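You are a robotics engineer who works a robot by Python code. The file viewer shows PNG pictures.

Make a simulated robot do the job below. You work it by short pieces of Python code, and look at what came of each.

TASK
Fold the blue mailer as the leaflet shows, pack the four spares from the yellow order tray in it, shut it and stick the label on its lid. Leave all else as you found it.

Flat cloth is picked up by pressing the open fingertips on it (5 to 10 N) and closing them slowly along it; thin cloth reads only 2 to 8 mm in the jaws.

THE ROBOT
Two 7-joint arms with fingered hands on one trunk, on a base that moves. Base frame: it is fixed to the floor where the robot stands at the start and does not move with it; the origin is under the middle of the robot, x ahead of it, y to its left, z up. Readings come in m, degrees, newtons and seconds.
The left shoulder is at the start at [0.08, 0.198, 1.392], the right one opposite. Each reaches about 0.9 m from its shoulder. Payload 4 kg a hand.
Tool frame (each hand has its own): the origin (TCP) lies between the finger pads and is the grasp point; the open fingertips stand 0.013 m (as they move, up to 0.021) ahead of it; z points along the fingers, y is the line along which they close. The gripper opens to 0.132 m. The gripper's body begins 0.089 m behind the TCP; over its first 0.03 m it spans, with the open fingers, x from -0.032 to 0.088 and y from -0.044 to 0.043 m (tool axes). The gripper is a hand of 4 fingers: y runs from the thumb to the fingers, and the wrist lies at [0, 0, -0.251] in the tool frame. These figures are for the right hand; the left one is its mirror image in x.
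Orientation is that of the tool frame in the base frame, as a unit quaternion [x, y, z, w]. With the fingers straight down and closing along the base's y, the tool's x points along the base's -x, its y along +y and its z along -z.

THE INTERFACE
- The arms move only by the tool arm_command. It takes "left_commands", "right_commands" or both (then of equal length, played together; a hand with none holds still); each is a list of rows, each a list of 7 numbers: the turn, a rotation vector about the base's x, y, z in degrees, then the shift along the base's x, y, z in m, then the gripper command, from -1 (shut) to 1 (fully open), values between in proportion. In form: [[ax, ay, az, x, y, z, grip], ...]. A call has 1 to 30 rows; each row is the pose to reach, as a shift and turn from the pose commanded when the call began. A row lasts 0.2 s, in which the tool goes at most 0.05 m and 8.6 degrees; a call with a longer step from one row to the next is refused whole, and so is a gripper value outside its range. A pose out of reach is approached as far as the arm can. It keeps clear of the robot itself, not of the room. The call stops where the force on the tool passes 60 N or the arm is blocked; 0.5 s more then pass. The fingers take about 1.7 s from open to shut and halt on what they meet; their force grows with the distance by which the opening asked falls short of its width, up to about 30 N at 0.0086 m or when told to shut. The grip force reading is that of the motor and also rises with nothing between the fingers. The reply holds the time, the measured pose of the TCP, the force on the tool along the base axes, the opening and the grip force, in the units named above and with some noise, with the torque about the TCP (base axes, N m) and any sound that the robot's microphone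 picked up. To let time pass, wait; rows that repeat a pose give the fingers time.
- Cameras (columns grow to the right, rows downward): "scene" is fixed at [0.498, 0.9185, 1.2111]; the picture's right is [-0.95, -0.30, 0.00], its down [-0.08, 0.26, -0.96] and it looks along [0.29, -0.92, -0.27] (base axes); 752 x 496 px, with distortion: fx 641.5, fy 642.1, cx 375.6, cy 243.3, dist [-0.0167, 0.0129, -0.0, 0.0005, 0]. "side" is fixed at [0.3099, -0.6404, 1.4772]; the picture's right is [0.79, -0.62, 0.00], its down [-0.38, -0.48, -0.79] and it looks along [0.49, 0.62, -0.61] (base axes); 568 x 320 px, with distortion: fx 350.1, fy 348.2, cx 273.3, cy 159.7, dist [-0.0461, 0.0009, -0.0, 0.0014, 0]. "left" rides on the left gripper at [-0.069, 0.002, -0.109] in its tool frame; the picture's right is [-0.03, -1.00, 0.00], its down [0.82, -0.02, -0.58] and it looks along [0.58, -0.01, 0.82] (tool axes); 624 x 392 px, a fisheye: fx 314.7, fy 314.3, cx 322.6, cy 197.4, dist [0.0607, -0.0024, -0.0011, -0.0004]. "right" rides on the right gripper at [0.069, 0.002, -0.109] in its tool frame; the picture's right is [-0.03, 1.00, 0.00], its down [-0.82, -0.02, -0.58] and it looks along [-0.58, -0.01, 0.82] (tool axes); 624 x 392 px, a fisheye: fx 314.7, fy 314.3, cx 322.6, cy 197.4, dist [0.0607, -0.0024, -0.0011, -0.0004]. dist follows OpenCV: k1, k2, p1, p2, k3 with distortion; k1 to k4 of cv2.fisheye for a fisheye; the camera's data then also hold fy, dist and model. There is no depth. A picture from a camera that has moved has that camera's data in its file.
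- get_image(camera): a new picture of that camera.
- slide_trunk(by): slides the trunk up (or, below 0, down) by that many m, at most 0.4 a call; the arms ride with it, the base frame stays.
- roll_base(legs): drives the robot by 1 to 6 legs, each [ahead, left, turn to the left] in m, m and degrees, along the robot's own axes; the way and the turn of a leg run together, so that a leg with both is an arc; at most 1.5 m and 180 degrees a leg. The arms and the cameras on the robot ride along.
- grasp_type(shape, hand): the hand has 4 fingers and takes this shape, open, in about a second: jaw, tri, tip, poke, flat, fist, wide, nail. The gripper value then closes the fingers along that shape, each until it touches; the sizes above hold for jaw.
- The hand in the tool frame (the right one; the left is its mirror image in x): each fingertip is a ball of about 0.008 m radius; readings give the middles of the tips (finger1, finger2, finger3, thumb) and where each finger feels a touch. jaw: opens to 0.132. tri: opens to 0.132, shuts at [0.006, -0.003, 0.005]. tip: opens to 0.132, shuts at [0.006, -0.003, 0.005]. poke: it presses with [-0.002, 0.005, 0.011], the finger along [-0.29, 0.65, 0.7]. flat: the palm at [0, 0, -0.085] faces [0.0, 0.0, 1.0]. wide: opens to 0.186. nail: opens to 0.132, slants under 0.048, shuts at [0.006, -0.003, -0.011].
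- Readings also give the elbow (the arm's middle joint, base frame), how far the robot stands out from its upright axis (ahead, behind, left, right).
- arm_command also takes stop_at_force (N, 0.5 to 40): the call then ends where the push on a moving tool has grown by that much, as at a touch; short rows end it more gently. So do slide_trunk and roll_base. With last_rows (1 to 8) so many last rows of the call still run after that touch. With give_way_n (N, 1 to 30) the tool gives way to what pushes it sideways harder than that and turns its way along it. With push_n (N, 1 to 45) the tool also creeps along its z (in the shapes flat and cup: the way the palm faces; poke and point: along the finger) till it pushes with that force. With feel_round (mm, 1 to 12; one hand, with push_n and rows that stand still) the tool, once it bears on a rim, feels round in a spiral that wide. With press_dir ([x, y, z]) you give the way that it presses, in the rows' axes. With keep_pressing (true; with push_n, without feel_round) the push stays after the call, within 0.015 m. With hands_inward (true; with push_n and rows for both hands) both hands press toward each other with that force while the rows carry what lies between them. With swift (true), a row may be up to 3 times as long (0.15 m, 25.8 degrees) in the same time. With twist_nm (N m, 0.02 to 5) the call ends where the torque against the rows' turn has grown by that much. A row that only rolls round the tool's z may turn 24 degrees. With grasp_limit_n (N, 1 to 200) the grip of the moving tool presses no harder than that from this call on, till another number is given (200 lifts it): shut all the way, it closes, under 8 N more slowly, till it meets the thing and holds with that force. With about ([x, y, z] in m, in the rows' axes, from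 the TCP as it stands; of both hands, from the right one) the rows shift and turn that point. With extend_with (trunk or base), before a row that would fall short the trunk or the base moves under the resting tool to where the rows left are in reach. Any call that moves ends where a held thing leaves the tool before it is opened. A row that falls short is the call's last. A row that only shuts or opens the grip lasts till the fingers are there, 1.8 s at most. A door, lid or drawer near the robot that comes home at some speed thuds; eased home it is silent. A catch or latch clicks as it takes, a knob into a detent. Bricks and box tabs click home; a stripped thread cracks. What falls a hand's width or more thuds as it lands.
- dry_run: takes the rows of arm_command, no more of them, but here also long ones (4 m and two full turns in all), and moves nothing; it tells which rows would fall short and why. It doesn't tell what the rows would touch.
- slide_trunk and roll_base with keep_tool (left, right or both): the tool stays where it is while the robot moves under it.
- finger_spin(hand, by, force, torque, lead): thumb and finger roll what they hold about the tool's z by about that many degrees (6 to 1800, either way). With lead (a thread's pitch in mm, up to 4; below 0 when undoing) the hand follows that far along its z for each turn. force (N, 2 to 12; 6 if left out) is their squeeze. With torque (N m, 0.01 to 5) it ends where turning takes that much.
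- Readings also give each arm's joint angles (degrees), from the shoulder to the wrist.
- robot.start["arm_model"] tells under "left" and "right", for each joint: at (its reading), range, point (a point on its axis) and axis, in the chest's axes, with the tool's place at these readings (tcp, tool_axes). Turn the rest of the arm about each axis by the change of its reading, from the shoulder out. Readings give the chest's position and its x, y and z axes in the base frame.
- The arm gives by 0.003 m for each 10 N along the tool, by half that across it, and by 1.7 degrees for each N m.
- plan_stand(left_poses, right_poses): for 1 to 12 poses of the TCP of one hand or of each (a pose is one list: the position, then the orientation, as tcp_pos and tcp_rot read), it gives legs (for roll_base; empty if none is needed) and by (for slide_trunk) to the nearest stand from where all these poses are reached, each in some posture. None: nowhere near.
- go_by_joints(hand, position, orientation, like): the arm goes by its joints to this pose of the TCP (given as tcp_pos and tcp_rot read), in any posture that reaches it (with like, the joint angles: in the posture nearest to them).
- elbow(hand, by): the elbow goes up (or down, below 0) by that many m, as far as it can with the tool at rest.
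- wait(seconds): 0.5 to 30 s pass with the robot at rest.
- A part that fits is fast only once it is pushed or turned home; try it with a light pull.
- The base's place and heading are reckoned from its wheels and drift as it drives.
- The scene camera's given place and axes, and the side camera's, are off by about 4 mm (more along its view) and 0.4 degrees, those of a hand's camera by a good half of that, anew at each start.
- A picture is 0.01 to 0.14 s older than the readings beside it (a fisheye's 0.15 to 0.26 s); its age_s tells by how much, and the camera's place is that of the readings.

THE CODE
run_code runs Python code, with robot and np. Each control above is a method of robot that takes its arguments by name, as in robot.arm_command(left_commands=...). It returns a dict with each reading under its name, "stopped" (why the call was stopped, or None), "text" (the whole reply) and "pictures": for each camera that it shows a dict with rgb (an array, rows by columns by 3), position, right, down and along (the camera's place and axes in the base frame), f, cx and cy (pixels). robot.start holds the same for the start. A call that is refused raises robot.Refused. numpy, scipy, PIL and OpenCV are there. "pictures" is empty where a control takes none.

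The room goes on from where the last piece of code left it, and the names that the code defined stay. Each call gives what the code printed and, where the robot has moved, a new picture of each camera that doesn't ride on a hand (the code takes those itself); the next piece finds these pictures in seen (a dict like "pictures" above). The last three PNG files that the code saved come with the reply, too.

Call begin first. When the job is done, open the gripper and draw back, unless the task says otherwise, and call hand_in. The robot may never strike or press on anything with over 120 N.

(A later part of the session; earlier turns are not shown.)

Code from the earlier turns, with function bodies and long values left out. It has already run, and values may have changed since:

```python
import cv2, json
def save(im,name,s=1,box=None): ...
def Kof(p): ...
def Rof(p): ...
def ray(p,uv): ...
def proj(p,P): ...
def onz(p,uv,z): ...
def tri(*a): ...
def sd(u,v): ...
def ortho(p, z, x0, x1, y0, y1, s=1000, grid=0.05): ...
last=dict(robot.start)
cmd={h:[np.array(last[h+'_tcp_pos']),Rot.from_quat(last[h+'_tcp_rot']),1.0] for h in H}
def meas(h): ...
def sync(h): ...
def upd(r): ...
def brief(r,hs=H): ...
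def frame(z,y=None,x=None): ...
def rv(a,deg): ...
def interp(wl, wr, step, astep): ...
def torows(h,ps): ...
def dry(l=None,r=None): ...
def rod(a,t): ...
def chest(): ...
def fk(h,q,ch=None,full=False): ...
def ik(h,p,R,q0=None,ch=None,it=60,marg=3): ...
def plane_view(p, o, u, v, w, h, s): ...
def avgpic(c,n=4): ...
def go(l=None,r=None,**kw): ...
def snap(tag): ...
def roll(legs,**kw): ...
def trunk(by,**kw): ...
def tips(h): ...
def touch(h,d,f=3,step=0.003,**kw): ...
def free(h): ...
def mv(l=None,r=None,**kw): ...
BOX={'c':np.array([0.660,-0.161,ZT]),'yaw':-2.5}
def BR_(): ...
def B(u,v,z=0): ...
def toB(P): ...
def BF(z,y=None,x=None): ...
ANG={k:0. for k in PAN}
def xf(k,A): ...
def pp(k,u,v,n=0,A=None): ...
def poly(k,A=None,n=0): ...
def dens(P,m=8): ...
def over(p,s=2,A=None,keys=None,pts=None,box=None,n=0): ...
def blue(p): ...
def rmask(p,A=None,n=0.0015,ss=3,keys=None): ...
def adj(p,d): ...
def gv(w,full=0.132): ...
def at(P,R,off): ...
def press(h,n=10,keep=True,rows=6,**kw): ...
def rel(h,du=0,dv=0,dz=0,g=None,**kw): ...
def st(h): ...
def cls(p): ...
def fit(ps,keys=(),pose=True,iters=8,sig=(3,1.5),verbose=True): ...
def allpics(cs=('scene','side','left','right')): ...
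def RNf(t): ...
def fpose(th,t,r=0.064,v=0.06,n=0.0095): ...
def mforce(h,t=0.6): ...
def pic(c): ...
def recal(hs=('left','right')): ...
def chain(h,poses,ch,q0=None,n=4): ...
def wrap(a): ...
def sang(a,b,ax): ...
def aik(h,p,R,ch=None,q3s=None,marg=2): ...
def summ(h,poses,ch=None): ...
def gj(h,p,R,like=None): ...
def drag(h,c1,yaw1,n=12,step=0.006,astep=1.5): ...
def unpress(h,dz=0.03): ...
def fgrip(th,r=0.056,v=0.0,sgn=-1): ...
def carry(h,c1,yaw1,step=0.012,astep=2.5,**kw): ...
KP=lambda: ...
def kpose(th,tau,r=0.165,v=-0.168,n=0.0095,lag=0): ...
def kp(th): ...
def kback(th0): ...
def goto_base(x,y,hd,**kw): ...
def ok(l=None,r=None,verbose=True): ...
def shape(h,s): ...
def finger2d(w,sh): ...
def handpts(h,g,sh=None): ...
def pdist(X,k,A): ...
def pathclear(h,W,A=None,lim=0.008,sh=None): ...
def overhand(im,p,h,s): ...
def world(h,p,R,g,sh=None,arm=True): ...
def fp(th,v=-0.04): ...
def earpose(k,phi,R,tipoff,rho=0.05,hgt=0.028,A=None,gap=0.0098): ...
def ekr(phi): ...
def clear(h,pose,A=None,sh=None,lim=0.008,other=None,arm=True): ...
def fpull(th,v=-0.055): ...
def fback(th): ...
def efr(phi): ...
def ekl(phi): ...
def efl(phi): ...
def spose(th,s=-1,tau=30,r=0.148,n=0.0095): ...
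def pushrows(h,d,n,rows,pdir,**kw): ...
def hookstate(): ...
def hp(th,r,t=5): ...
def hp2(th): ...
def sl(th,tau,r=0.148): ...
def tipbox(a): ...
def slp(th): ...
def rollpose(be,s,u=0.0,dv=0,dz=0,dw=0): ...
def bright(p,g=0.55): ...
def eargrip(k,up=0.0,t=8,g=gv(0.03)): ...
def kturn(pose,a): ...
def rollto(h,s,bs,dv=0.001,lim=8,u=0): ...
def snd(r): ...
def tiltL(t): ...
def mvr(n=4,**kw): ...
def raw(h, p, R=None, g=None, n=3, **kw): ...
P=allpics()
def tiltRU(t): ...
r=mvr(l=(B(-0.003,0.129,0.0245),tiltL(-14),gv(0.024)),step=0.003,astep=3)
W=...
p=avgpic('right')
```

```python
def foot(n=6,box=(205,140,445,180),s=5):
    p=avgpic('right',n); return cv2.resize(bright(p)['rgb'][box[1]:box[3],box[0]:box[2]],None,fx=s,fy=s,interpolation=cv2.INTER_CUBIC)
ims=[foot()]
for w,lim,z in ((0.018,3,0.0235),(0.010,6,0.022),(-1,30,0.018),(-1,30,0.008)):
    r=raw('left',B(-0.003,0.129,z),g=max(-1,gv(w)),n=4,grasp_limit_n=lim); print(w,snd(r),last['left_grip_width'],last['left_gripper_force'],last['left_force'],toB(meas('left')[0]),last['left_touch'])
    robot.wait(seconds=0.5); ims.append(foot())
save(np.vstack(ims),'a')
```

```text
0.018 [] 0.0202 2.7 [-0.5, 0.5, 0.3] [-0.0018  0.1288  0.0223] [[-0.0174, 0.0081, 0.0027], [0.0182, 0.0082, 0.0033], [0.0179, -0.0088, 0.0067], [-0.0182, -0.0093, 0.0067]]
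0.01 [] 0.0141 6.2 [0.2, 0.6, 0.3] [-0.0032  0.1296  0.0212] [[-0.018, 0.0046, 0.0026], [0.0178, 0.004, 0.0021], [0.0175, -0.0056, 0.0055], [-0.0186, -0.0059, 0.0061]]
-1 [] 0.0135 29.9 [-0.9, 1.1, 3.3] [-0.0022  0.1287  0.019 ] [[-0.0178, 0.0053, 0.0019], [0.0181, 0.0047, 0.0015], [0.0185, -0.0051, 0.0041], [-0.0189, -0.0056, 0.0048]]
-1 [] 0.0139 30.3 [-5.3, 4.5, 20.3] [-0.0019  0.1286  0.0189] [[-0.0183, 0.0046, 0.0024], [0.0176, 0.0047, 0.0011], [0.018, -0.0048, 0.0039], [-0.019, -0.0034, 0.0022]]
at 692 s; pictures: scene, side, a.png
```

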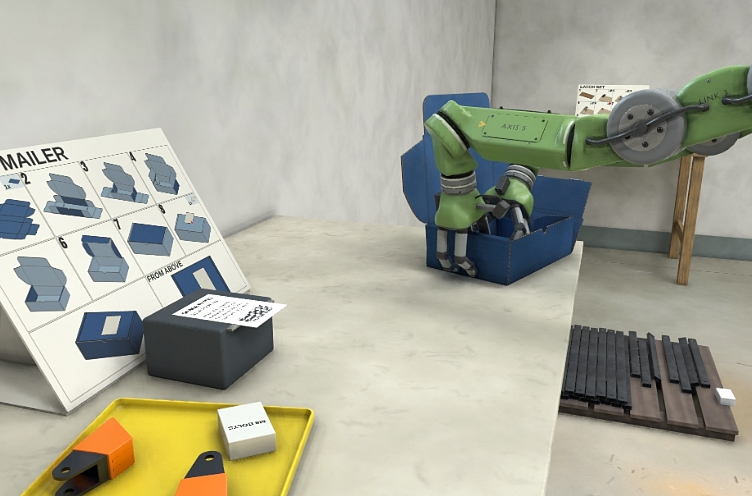

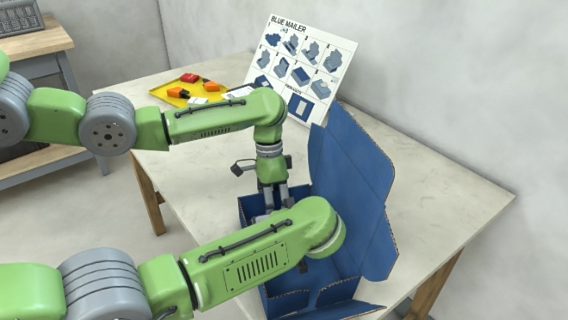

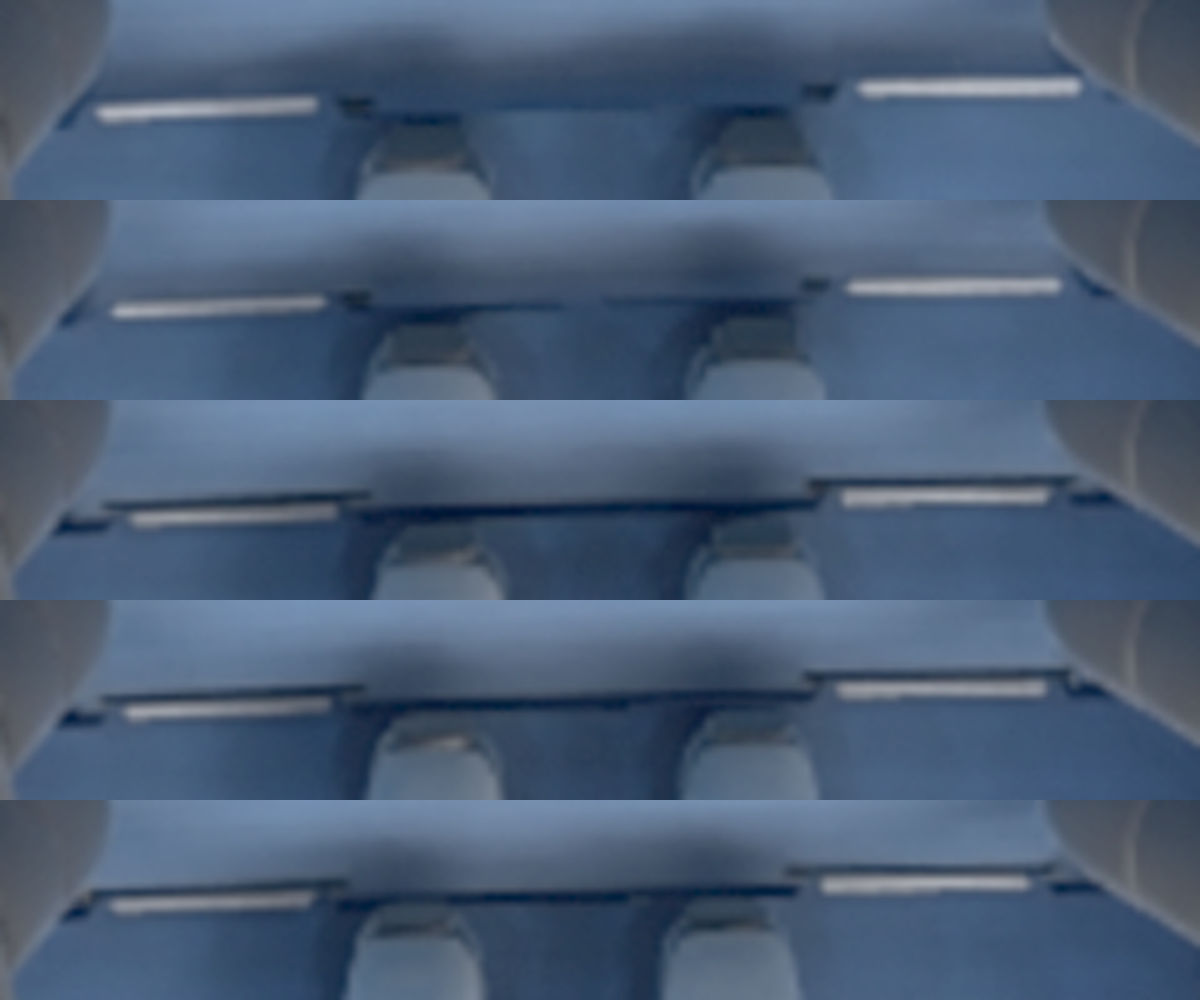

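```python
r=raw('left',B(-0.003,0.129,0.016),n=3); print(last['left_force'])
go(r=(B(-0.002,0.088,0.033),tiltRU(44),None),step=0.004)
r=touch('right',BR_().apply([0,0.016,0]),f=2,step=0.002); print(toB(meas('right')[0]))
r=touch('right',[0,0,-0.012],f=5,step=0.002); print(toB(meas('right')[0]))
save(bright(pic('right')),'a',2)
```

```text
[-3.4, 2.8, 7.6]
t=694.5 stop=None
  right p=[0.6597, -0.22, 0.8837] F=[0.5, -0.2, 0.3] w=0.0776 gf=0.1
  # left_touch: [[-0.0176, 0.0051, 0.0014], [0.0177, 0.0056, 0.0015], [0.0188, -0.0048, 0.0042], [-0.019, -0.0042, 0.0024]]
  # right joints allow a turn about the tool's z of: [330.0, -30.0]
  # stops so far: 1
t=696.3 stop=stopped in row 6 (right hand): the force on the tool changed by as much as was asked; the commanded pose now lies on the row's line, as far along as the tool got
  right p=[0.6627, -0.2123, 0.8817] F=[0.3, -0.9, 0.1] w=0.0777 gf=0.1
  # left_touch: [[-0.018, 0.0048, 0.0019], [0.0183, 0.0049, 0.0023], [0.0183, -0.0047, 0.0035], [-0.0195, -0.0058, 0.0029]]
  # right_touch: [-, -, [-0.0222, -0.0486, 0.0137], -]
  # right joints allow a turn about the tool's z of: [330.0, -30.0]
  # stops so far: 1
  # stopped in row 6 (right hand): the force on the tool changed by as much as was asked; the commanded pose now lies on the row's line, as far along as the tool got
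[-0.0018  0.0966  0.0317]
t=697.6 stop=stopped in row 4 (right hand): the force on the tool changed by as much as was asked; the commanded pose now lies on the row's line, as far along as the tool got
  right p=[0.6637, -0.2122, 0.8797] F=[-0.2, -1.5, 1.9] w=0.0780 gf=0.1
  # left_touch: [[-0.0179, 0.005, 0.0024], [0.0178, 0.0057, 0.0026], [0.0187, -0.0045, 0.0045], [-0.0193, -0.0052, 0.0026]]
  # right_touch: [[0.0234, 0.0489, 0.0149], -, [-0.0228, -0.0492, 0.0141], -]
  # right joints allow a turn about the tool's z of: [330.0, -30.0]
  # stops so far: 1
  # stopped in row 4 (right hand): the force on the tool changed by as much as was asked; the commanded pose now lies on the row's line, as far along as the tool got
[-0.001   0.0971  0.0297]
at 698 s; pictures: scene, side, a.png
```

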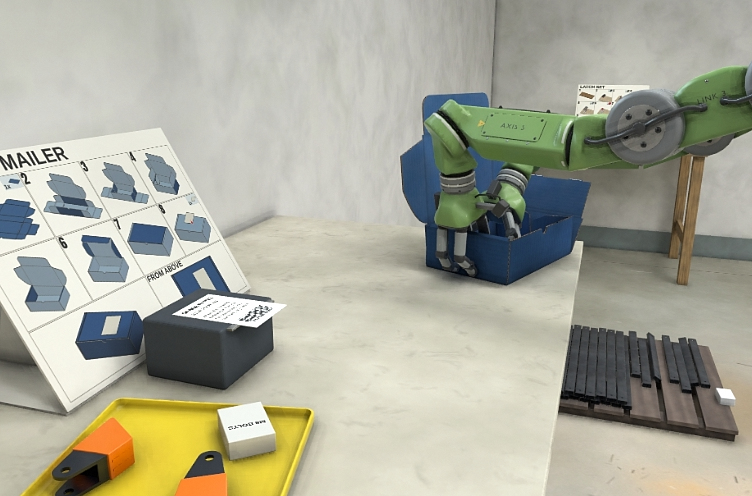

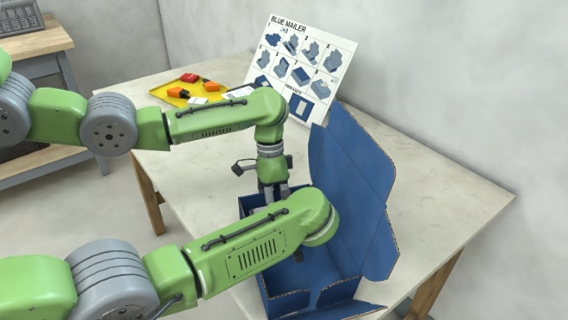

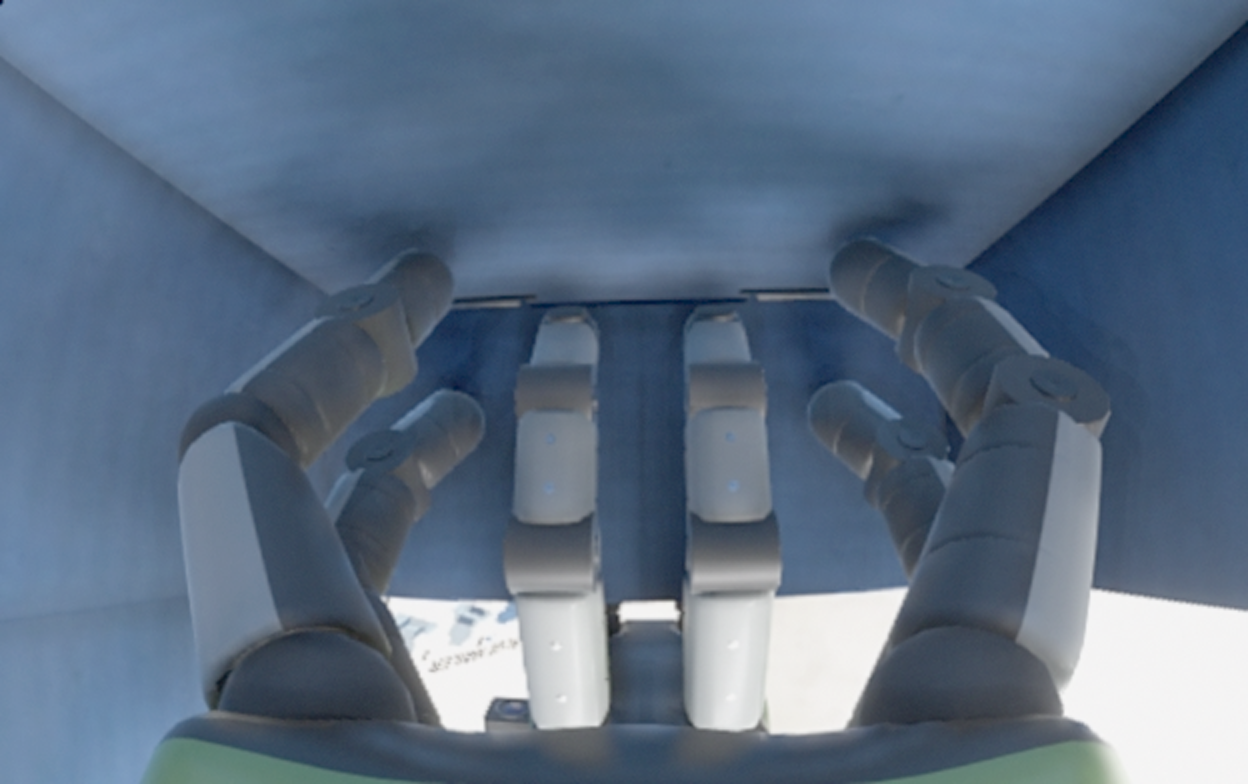

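```python
r=raw('right',cmd['right'][0]+[0,0,-0.005],n=3); print(last['right_force'],last['right_touch'])
r=raw('left',B(-0.003,0.129,0.021),g=gv(0.03),n=4,grasp_limit_n=200); print(snd(r),last['left_touch'] if 'left_touch' in last else None)
sync('left')
r=mvr(l=(B(-0.003,0.129,0.108),tiltL(-12),gv(0.03)),step=0.01); brief(r)
r=mvr(l=(B(-0.003,0.1275,0.108),tiltL(-12),-1+0.06)); brief(r); print(last['left_fingertips'])
save(bright(pic('right')),'a',2); save(over(bright(pic('left')),2,keys=['PL','floor']),'b'); save(foot(),'c')
```

```text
[-0.9, -0.7, 8.4] [[0.0236, 0.0494, 0.0145], [-0.0229, 0.0491, 0.0143], [-0.0235, -0.0472, 0.0136], None]
[] [[-0.0183, 0.0047, 0.0017], [0.0182, 0.0055, 0.0019], [0.0177, -0.004, 0.0035], [-0.0194, -0.0049, 0.0027]]
t=702.4 stop=None
  left p=[0.6747, -0.181, 0.9595] F=[0.4, 0.1, 0.2] w=0.0302 gf=0.0
  right p=[0.6635, -0.213, 0.8787] F=[-3.0, -0.1, 8.3] w=0.0789 gf=0.1
  # right_touch: [[0.0226, 0.0494, 0.0136], [-0.0231, 0.0485, 0.0145], [-0.0236, -0.0495, 0.0148], [0.0229, -0.0516, 0.0133]]
  # left joints allow a turn about the tool's z of: [160.0, -220.0]
  # stops so far: 1
t=703.1 stop=None
  left p=[0.6731, -0.1831, 0.9599] F=[0.4, 0.4, 0.0] w=0.0158 gf=0.1
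  right p=[0.6634, -0.213, 0.8788] F=[-2.0, -0.1, 9.4] w=0.0784 gf=0.0
  # right_touch: [[0.0228, 0.0483, 0.0138], [-0.0227, 0.0491, 0.0142], -, -]
  # left joints allow a turn about the tool's z of: [160.0, -220.0]
  # stops so far: 1
[[-0.0181, 0.0164, 0.005], [0.0177, 0.0162, 0.0047], [0.0178, -0.0176, 0.0048], [-0.0187, -0.0145, 0.0054]]
at 703 s; pictures: scene, side, a.png, b.png, c.png
```

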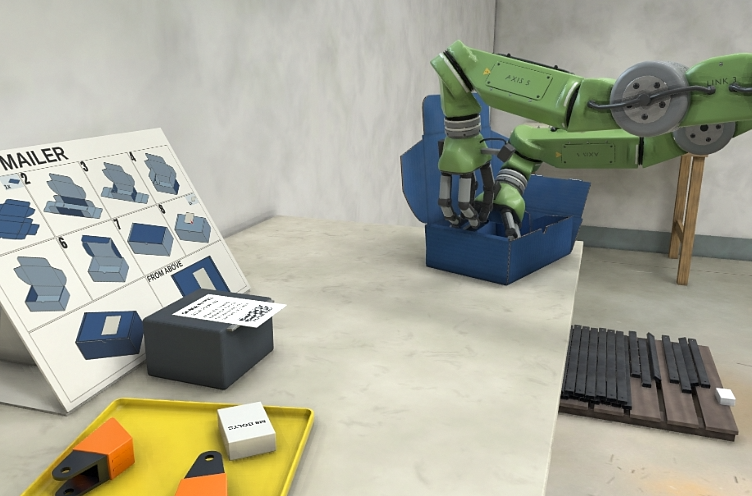

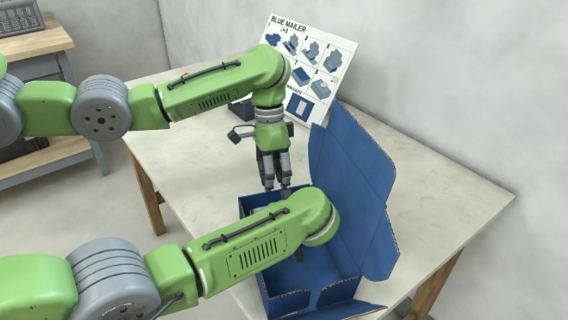

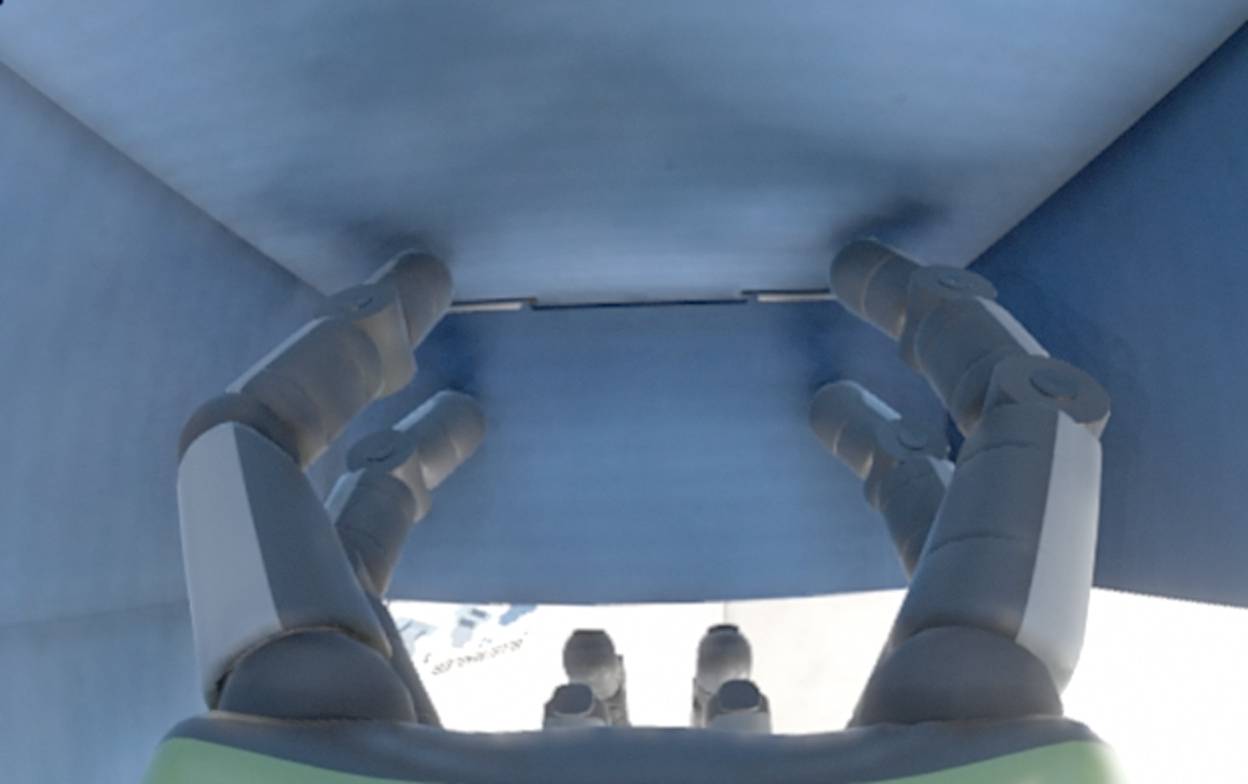

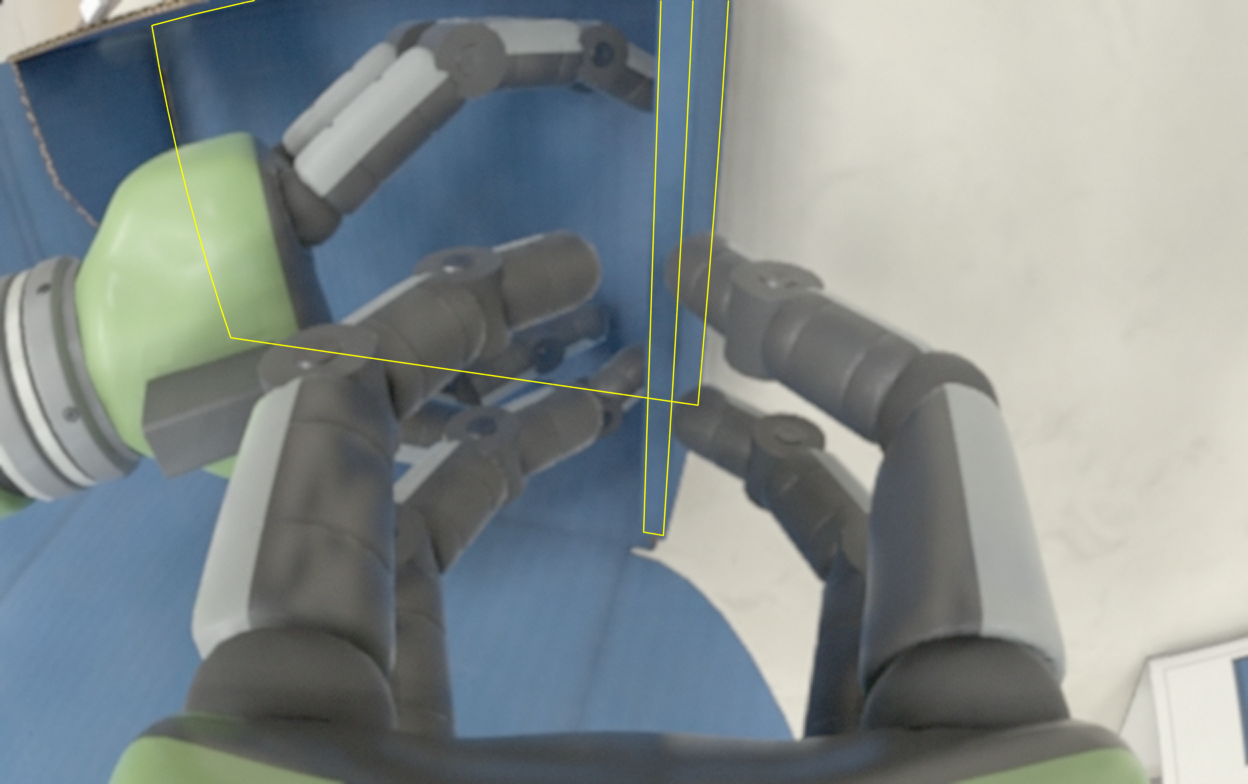

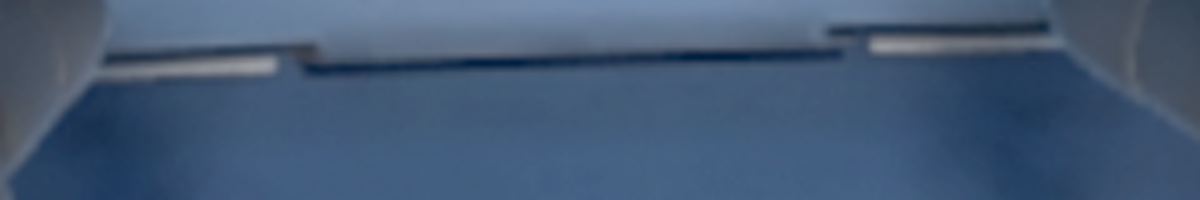

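```python
r=raw('left',B(-0.003,0.124,0.106),tiltL(-2),g=-1,n=6,grasp_limit_n=200); sync('left'); print(last['left_fingertips'],last['left_gripper_force'])
r=touch('left',[0,0,-0.02],f=3,step=0.002); print(toB(meas('left')[0]))
ims=[foot()]
for i in range(7):
    r=raw('left',cmd['left'][0]+[0,0,-0.0035],n=2); F=np.array(last['left_force']); print(snd(r),toB(meas('left')[0]),F,last['right_force'],last['left_touch'])
    if i%2==1 or snd(r): ims.append(foot())
    if F[2]>38 or r['stopped'] or snd(r): break
ims.append(foot())
save(np.vstack(ims),'a')
```

```text
[[-0.0178, 0.0059, 0.0049], [0.0179, 0.0039, 0.0041], [0.0174, -0.0051, 0.0039], [-0.0183, -0.0029, 0.0043]] 29.7
t=707.4 stop=stopped in row 8 (left hand): the force on the tool changed by as much as was asked; the commanded pose now lies on the row's line, as far along as the tool got
  left p=[0.6729, -0.1857, 0.9456] F=[1.5, 1.2, 1.3] w=0.0000 gf=30.3
  # right_touch: [[0.0234, 0.0434, 0.0147], -, [-0.023, -0.0479, 0.0128], -]
  # left joints allow a turn about the tool's z of: [150.0, -220.0]
  # stops so far: 1
  # stopped in row 8 (left hand): the force on the tool changed by as much as was asked; the commanded pose now lies on the row's line, as far along as the tool got
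[-0.0028  0.1251  0.0956]
[] [-0.0033  0.1249  0.0954] [1.2 2.8 7.3] [-1.2, -1.5, 1.2] [[-0.0183, 0.0047, 0.0017], [0.0182, 0.0055, 0.0019], [0.0177, -0.004, 0.0035], [-0.0194, -0.0049, 0.0027]]
[] [-0.0013  0.1247  0.0963] [ 0.8  2.6 13.3] [-1.4, -0.3, 1.3] [[-0.0183, 0.0047, 0.0017], [0.0182, 0.0055, 0.0019], [0.0177, -0.004, 0.0035], [-0.0194, -0.0049, 0.0027]]
[] [-0.0013  0.1232  0.0943] [-0.4  3.3 17.1] [-0.6, -0.4, -0.1] [[-0.0183, 0.0047, 0.0017], [0.0182, 0.0055, 0.0019], [0.0177, -0.004, 0.0035], [-0.0194, -0.0049, 0.0027]]
['heard: click, click'] [-0.0013  0.1234  0.0938] [-0.7  4.9 23.7] [1.1, -0.3, 0.9] [[-0.0183, 0.0047, 0.0017], [0.0182, 0.0055, 0.0019], [0.0177, -0.004, 0.0035], [-0.0194, -0.0049, 0.0027]]
at 711 s; pictures: scene, side, a.png
```

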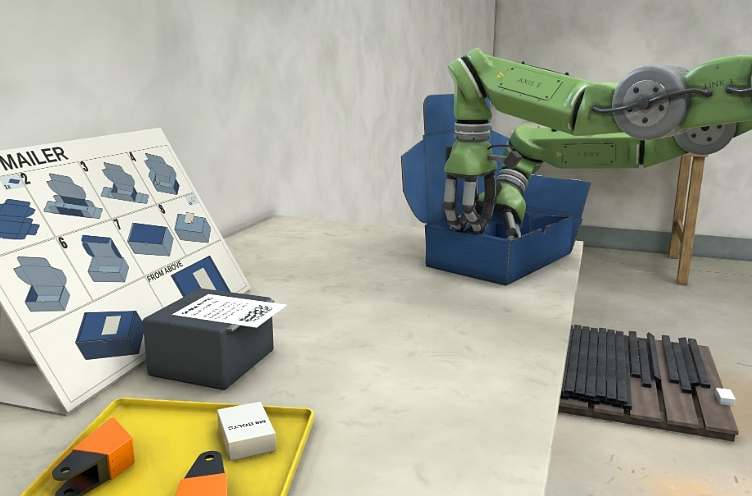

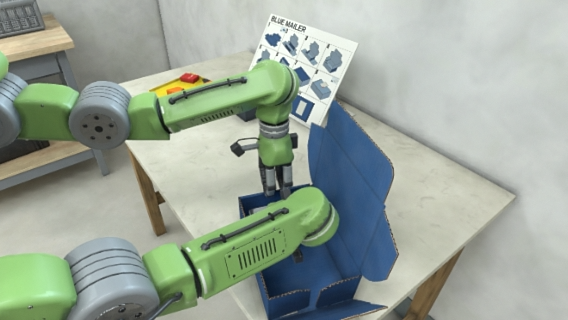

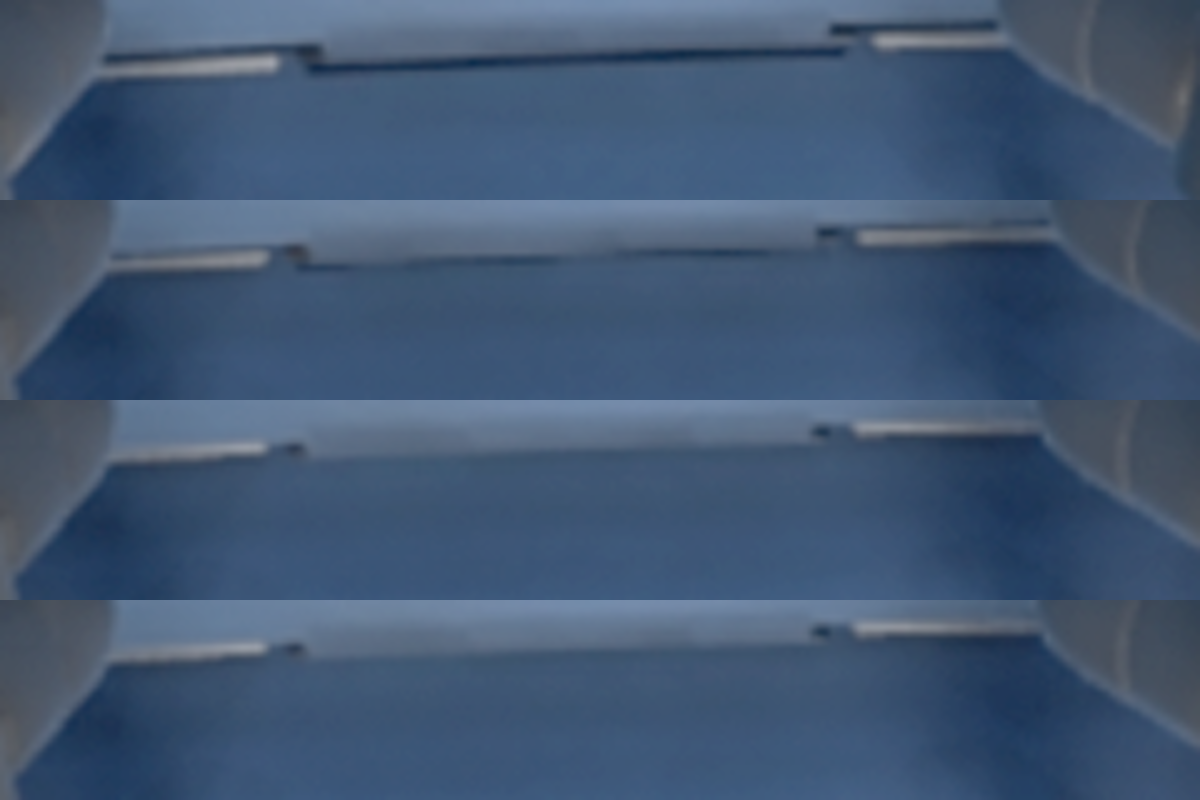

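```python
for i in range(2):
    r=raw('left',cmd['left'][0]+[0,0,-0.003],n=2); print(snd(r),toB(meas('left')[0]),last['left_force'])
ims=[foot()]
r=raw('left',cmd['left'][0]+[0,0,0.04],n=6); sync('left'); print(snd(r),last['left_force'])
ims.append(foot())
r=raw('right',cmd['right'][0]+BR_().apply([0,-0.004,0.01]),n=3); print(snd(r))
r=raw('right',cmd['right'][0]+BR_().apply([0,-0.016,0.003]),n=3); sync('right'); print(snd(r))
r=robot.wait(seconds=2); upd(r); brief(r)
ims.append(foot())
save(np.vstack(ims),'a'); save(bright(pic('right')),'b',2)
```

```text
[] [-0.0008  0.1244  0.0923] [-3.1, 4.1, 28.6]
[] [-0.0008  0.1245  0.0919] [-4.1, 4.7, 31.4]
[] [-0.3, 0.3, -0.6]
[]
[]
t=719.0 stop=None
  left p=[0.6733, -0.1873, 0.9658] F=[0.1, -0.1, 0.3] w=0.0000 gf=29.9
  right p=[0.6545, -0.229, 0.8914] F=[-0.5, -0.1, 0.9] w=0.0784 gf=0.1
  # left_mean force: [-0.01, -0.08, -0.03]
  # right_mean force: [-0.02, -0.09, -0.05]
  # stops so far: 1
at 719 s; pictures: scene, side, a.png, b.png
```

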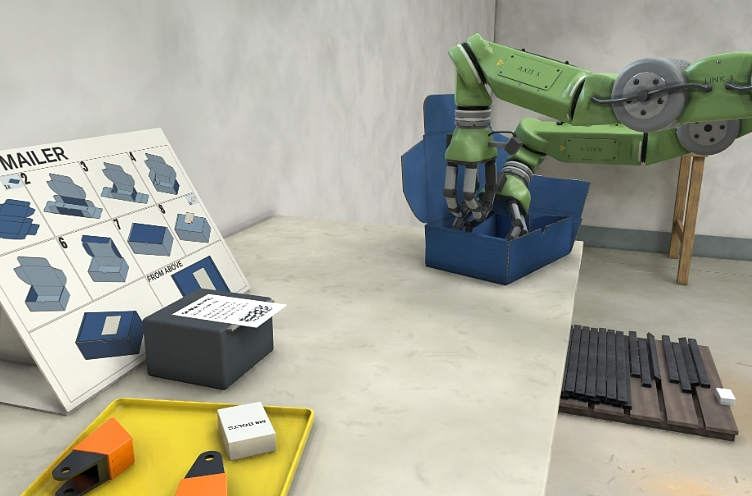

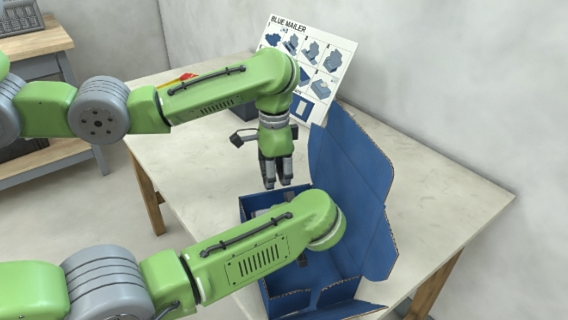

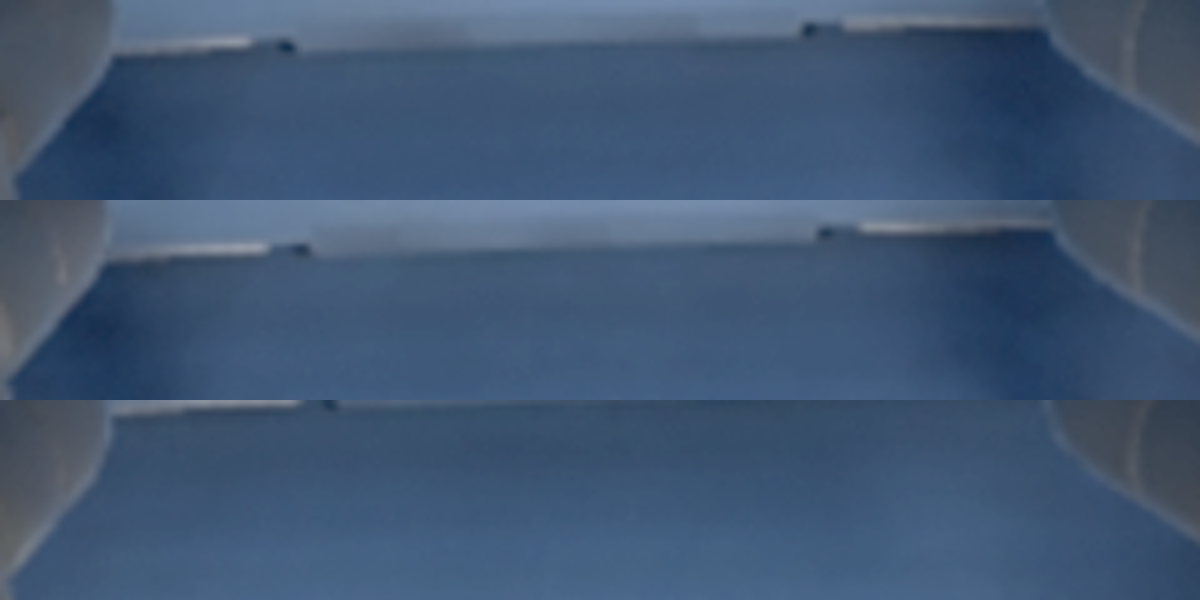

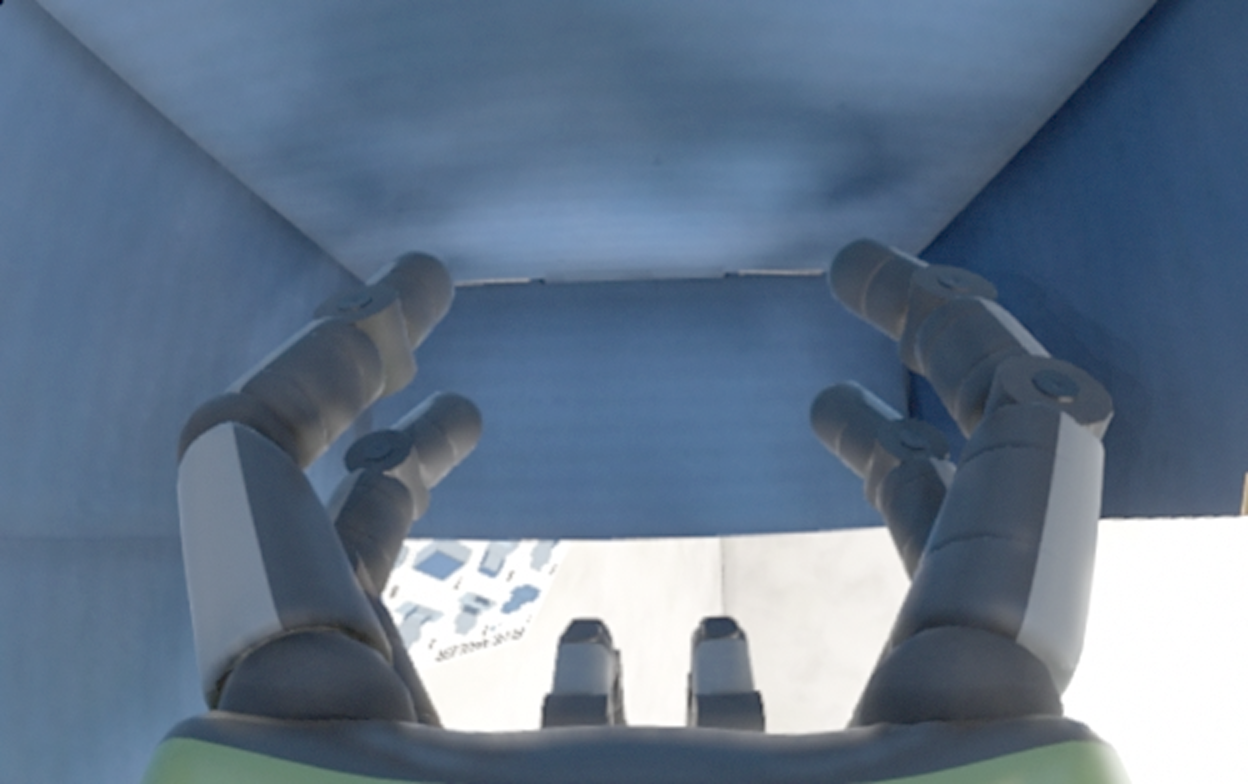

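```python
W=[(B(-0.003,0.045,0.055),tiltRU(42),None),(B(-0.003,0.0,0.10),tiltRU(30),None),(B(-0.003,-0.06,0.14),tiltRU(10),gv(0.03)),(B(-0.01,-0.10,0.17),BF((0,0,-1),y=(-1,1,0)),None),(B(-0.01,-0.12,0.19),BF((0,0,-1),y=(0,1,0)),gv(0.1))]
pathclear('right',W)
go(r=W,step=0.015,astep=6)
P=allpics()
fit([P['scene'],P['side'],P['right'],P['left']],['K','lid','SR','IR'])
save(over(P['scene'],4,box=(380,60,640,310)),'a'); save(over(bright(P['right']),2),'b'); save(over(P['side'],4,box=(200,80,440,320)),'c')
```

```text
right path of 29 {}
t=725.2 stop=None
  right p=[0.5718, -0.4103, 1.0405] F=[-0.2, 0.0, 0.3] w=0.0934 gf=0.1
  # right joints allow a turn about the tool's z of: [190.0, -170.0]
  # stops so far: 1
fit {'x': 0.6298, 'y': -0.3038, 'yaw': -23.7095, 'K': 90.5425, 'lid': -6.6158, 'SR': 52.4105, 'IR': -0.8948} cost 1427.3
at 725 s; pictures: scene, side, a.png, b.png, c.png
```

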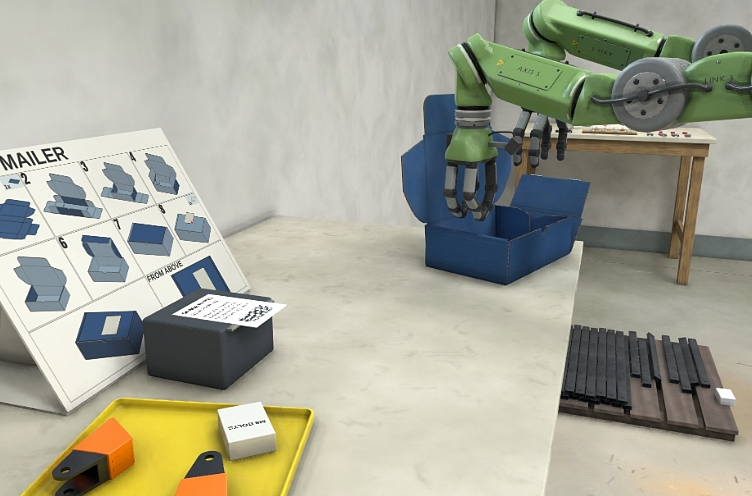

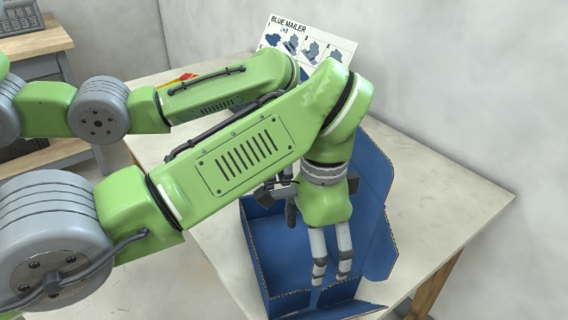

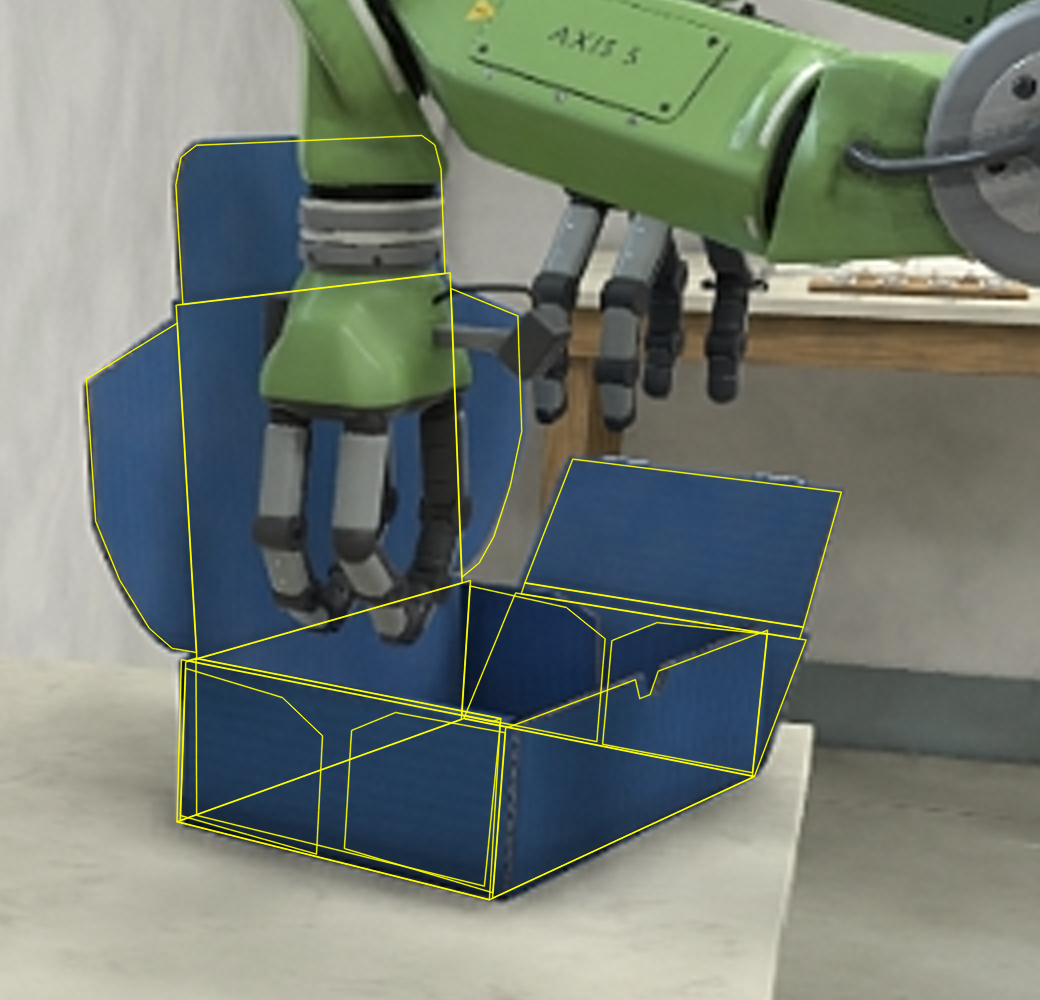

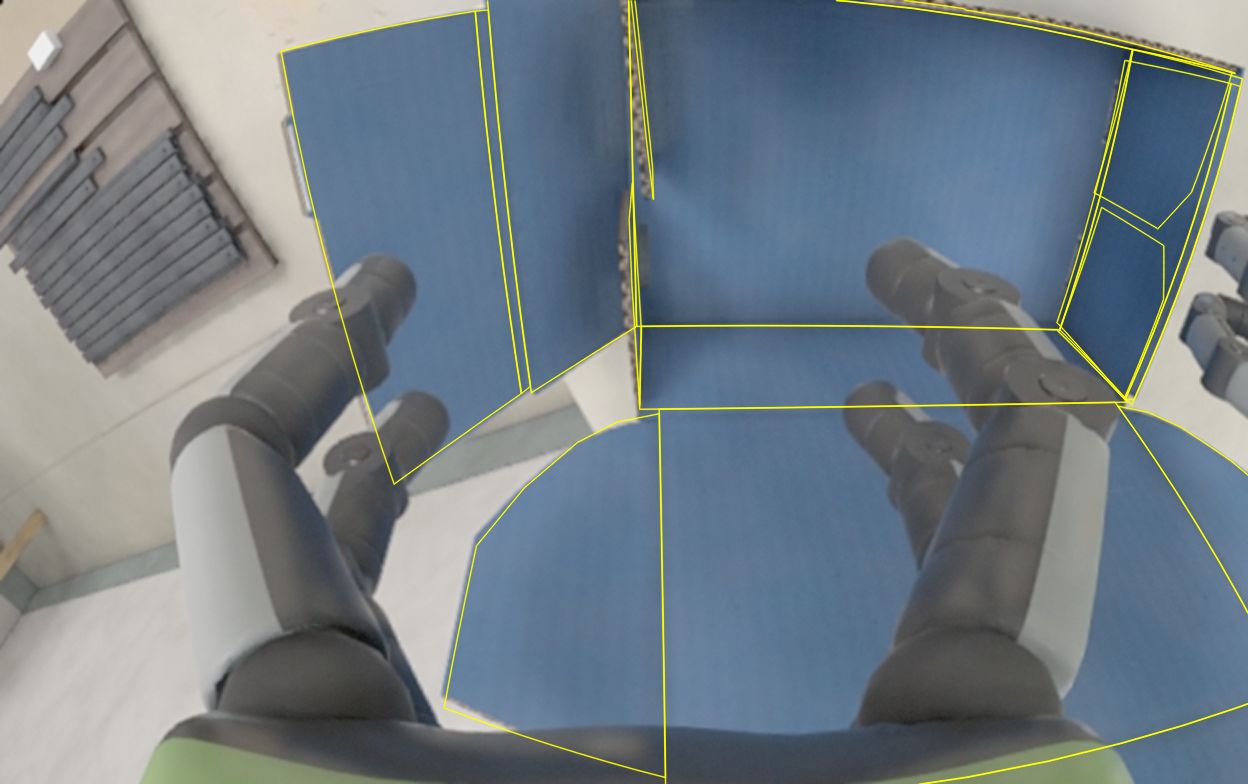

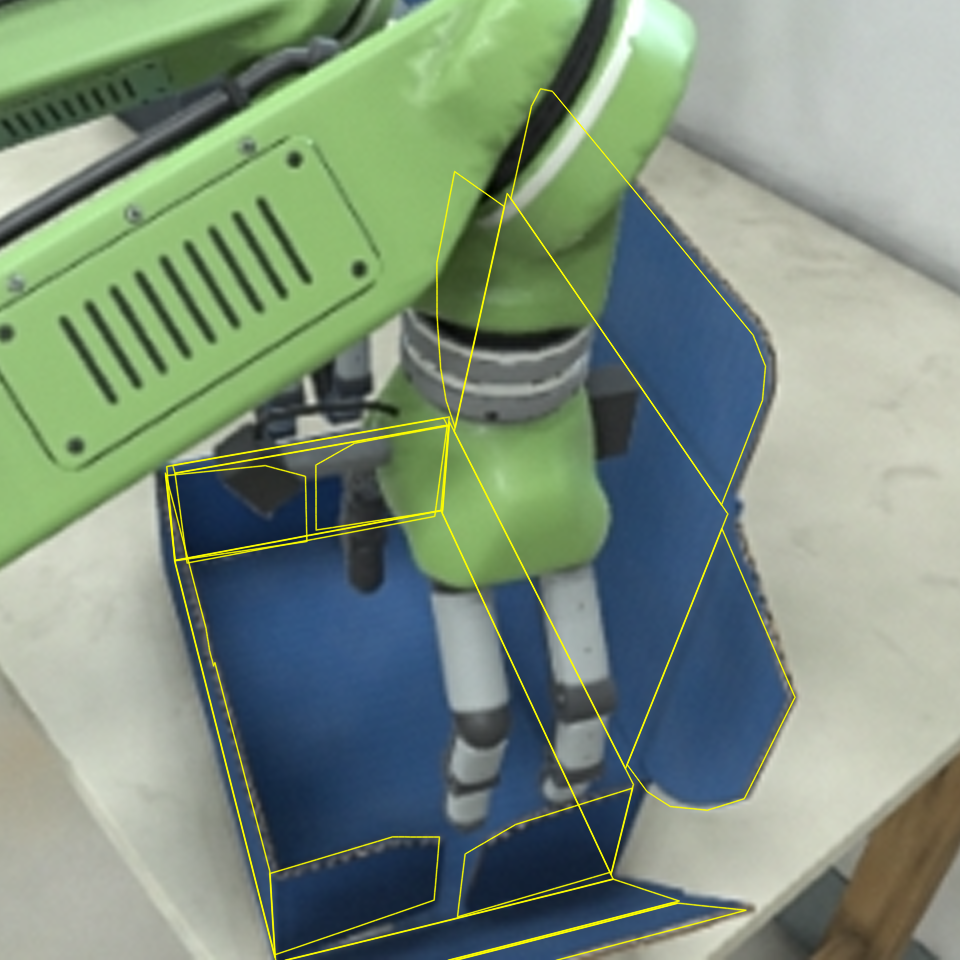

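```python
BOX['c']=BOX['c']+BR_().apply([-0.003,0,0]); BOX['yaw']=-23.3
go(l=(B(-0.005,0.125,0.11),tiltL(0),gv(0.045)),step=0.01,quiet=True); robot.wait(seconds=0.5)
go(l=(B(-0.005,0.125,0.052),tiltL(0),None),step=0.01,quiet=True)
r=mvr(l=(None,None,-1),grasp_limit_n=14); r=robot.wait(seconds=0.5); upd(r); print(last['left_fingertips'],snd(r))
r=touch('left',[0,0,-0.012],f=4,step=0.002); print(toB(meas('left')[0]))
r=raw('left',cmd['left'][0]+[0,0,-0.003],n=2); print(last['left_force'])
for be in (40,70,100,130,160,180):
    ps=rollpose(be,-1); print(be,toB(ps[0]),round(ps[2],2),BR_().inv().apply(ps[1].apply([0,0,1])),BR_().inv().apply(ps[1].apply([1,0,0])))
W=[(B(-0.01,-0.25,0.20),BF((0,0.3,-1),y=(0,1,0.3)),0.5),(B(0,-0.33,0.14),BF((0,0.7,-0.7),y=(0,0.7,0.7)),None),rollpose(40,-1,dv=0.135,dz=-0.022),rollpose(40,-1,dv=0.07,dz=-0.012),rollpose(40,-1,dv=0.03,dz=-0.004),rollpose(40,-1,dv=0.006)]
print(ok(None,W+[rollpose(b,-1) for b in range(50,181,10)])); pathclear('right',W[:4])
```

```text
[[-0.0181, 0.007, 0.0053], [0.0182, 0.0072, 0.0048], [0.0177, -0.013, 0.0051], [-0.0189, -0.0133, 0.0039]] []
t=731.6 stop=stopped in row 3 (left hand): the force on the tool changed by as much as was asked; the commanded pose now lies on the row's line, as far along as the tool got
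  left p=[0.6706, -0.1869, 0.9033] F=[-0.1, 0.1, 0.2] w=0.0090 gf=13.9
  # left_touch: [[-0.0172, 0.0003, 0.0051], [0.018, 0.0017, 0.0041], [0.0181, -0.0085, 0.005], [-0.0194, -0.0079, 0.0033]]
  # left joints allow a turn about the tool's z of: [140.0, -220.0]
  # stops so far: 1
  # stopped in row 3 (left hand): the force on the tool changed by as much as was asked; the commanded pose now lies on the row's line, as far along as the tool got
[-0.0057  0.1235  0.0533]
[-0.2, 0.4, 5.4]
40 [-0.     -0.1233  0.0919] 0.24 [ 0.      0.9107 -0.4131] [-1.  0.  0.]
70 [-0.     -0.1113  0.0828] 0.15 [ 0.      0.7359 -0.6771] [-1.  0.  0.]
100 [ 0.     -0.1055  0.0695] -0.02 [ 0.      0.4776 -0.8786] [-1.  0.  0.]
130 [-0.     -0.1082  0.053 ] -0.26 [ 0.      0.2527 -0.9675] [-1. -0. -0.]
160 [-0.     -0.117   0.0403] -0.59 [ 0.      0.0633 -0.998 ] [-1.  0.  0.]
180 [ 0.     -0.1247  0.0362] -0.85 [-0.     -0.0576 -0.9983] [-1. -0.  0.]
True
right path of 28 {'tip+1/IR': (-8, 24), 'dist+1/IR': (-9, 24), 'mid+1/IR': (-7, 25), 'prox+1/IR': (6, 27)}
at 732 s; pictures: scene, side
```

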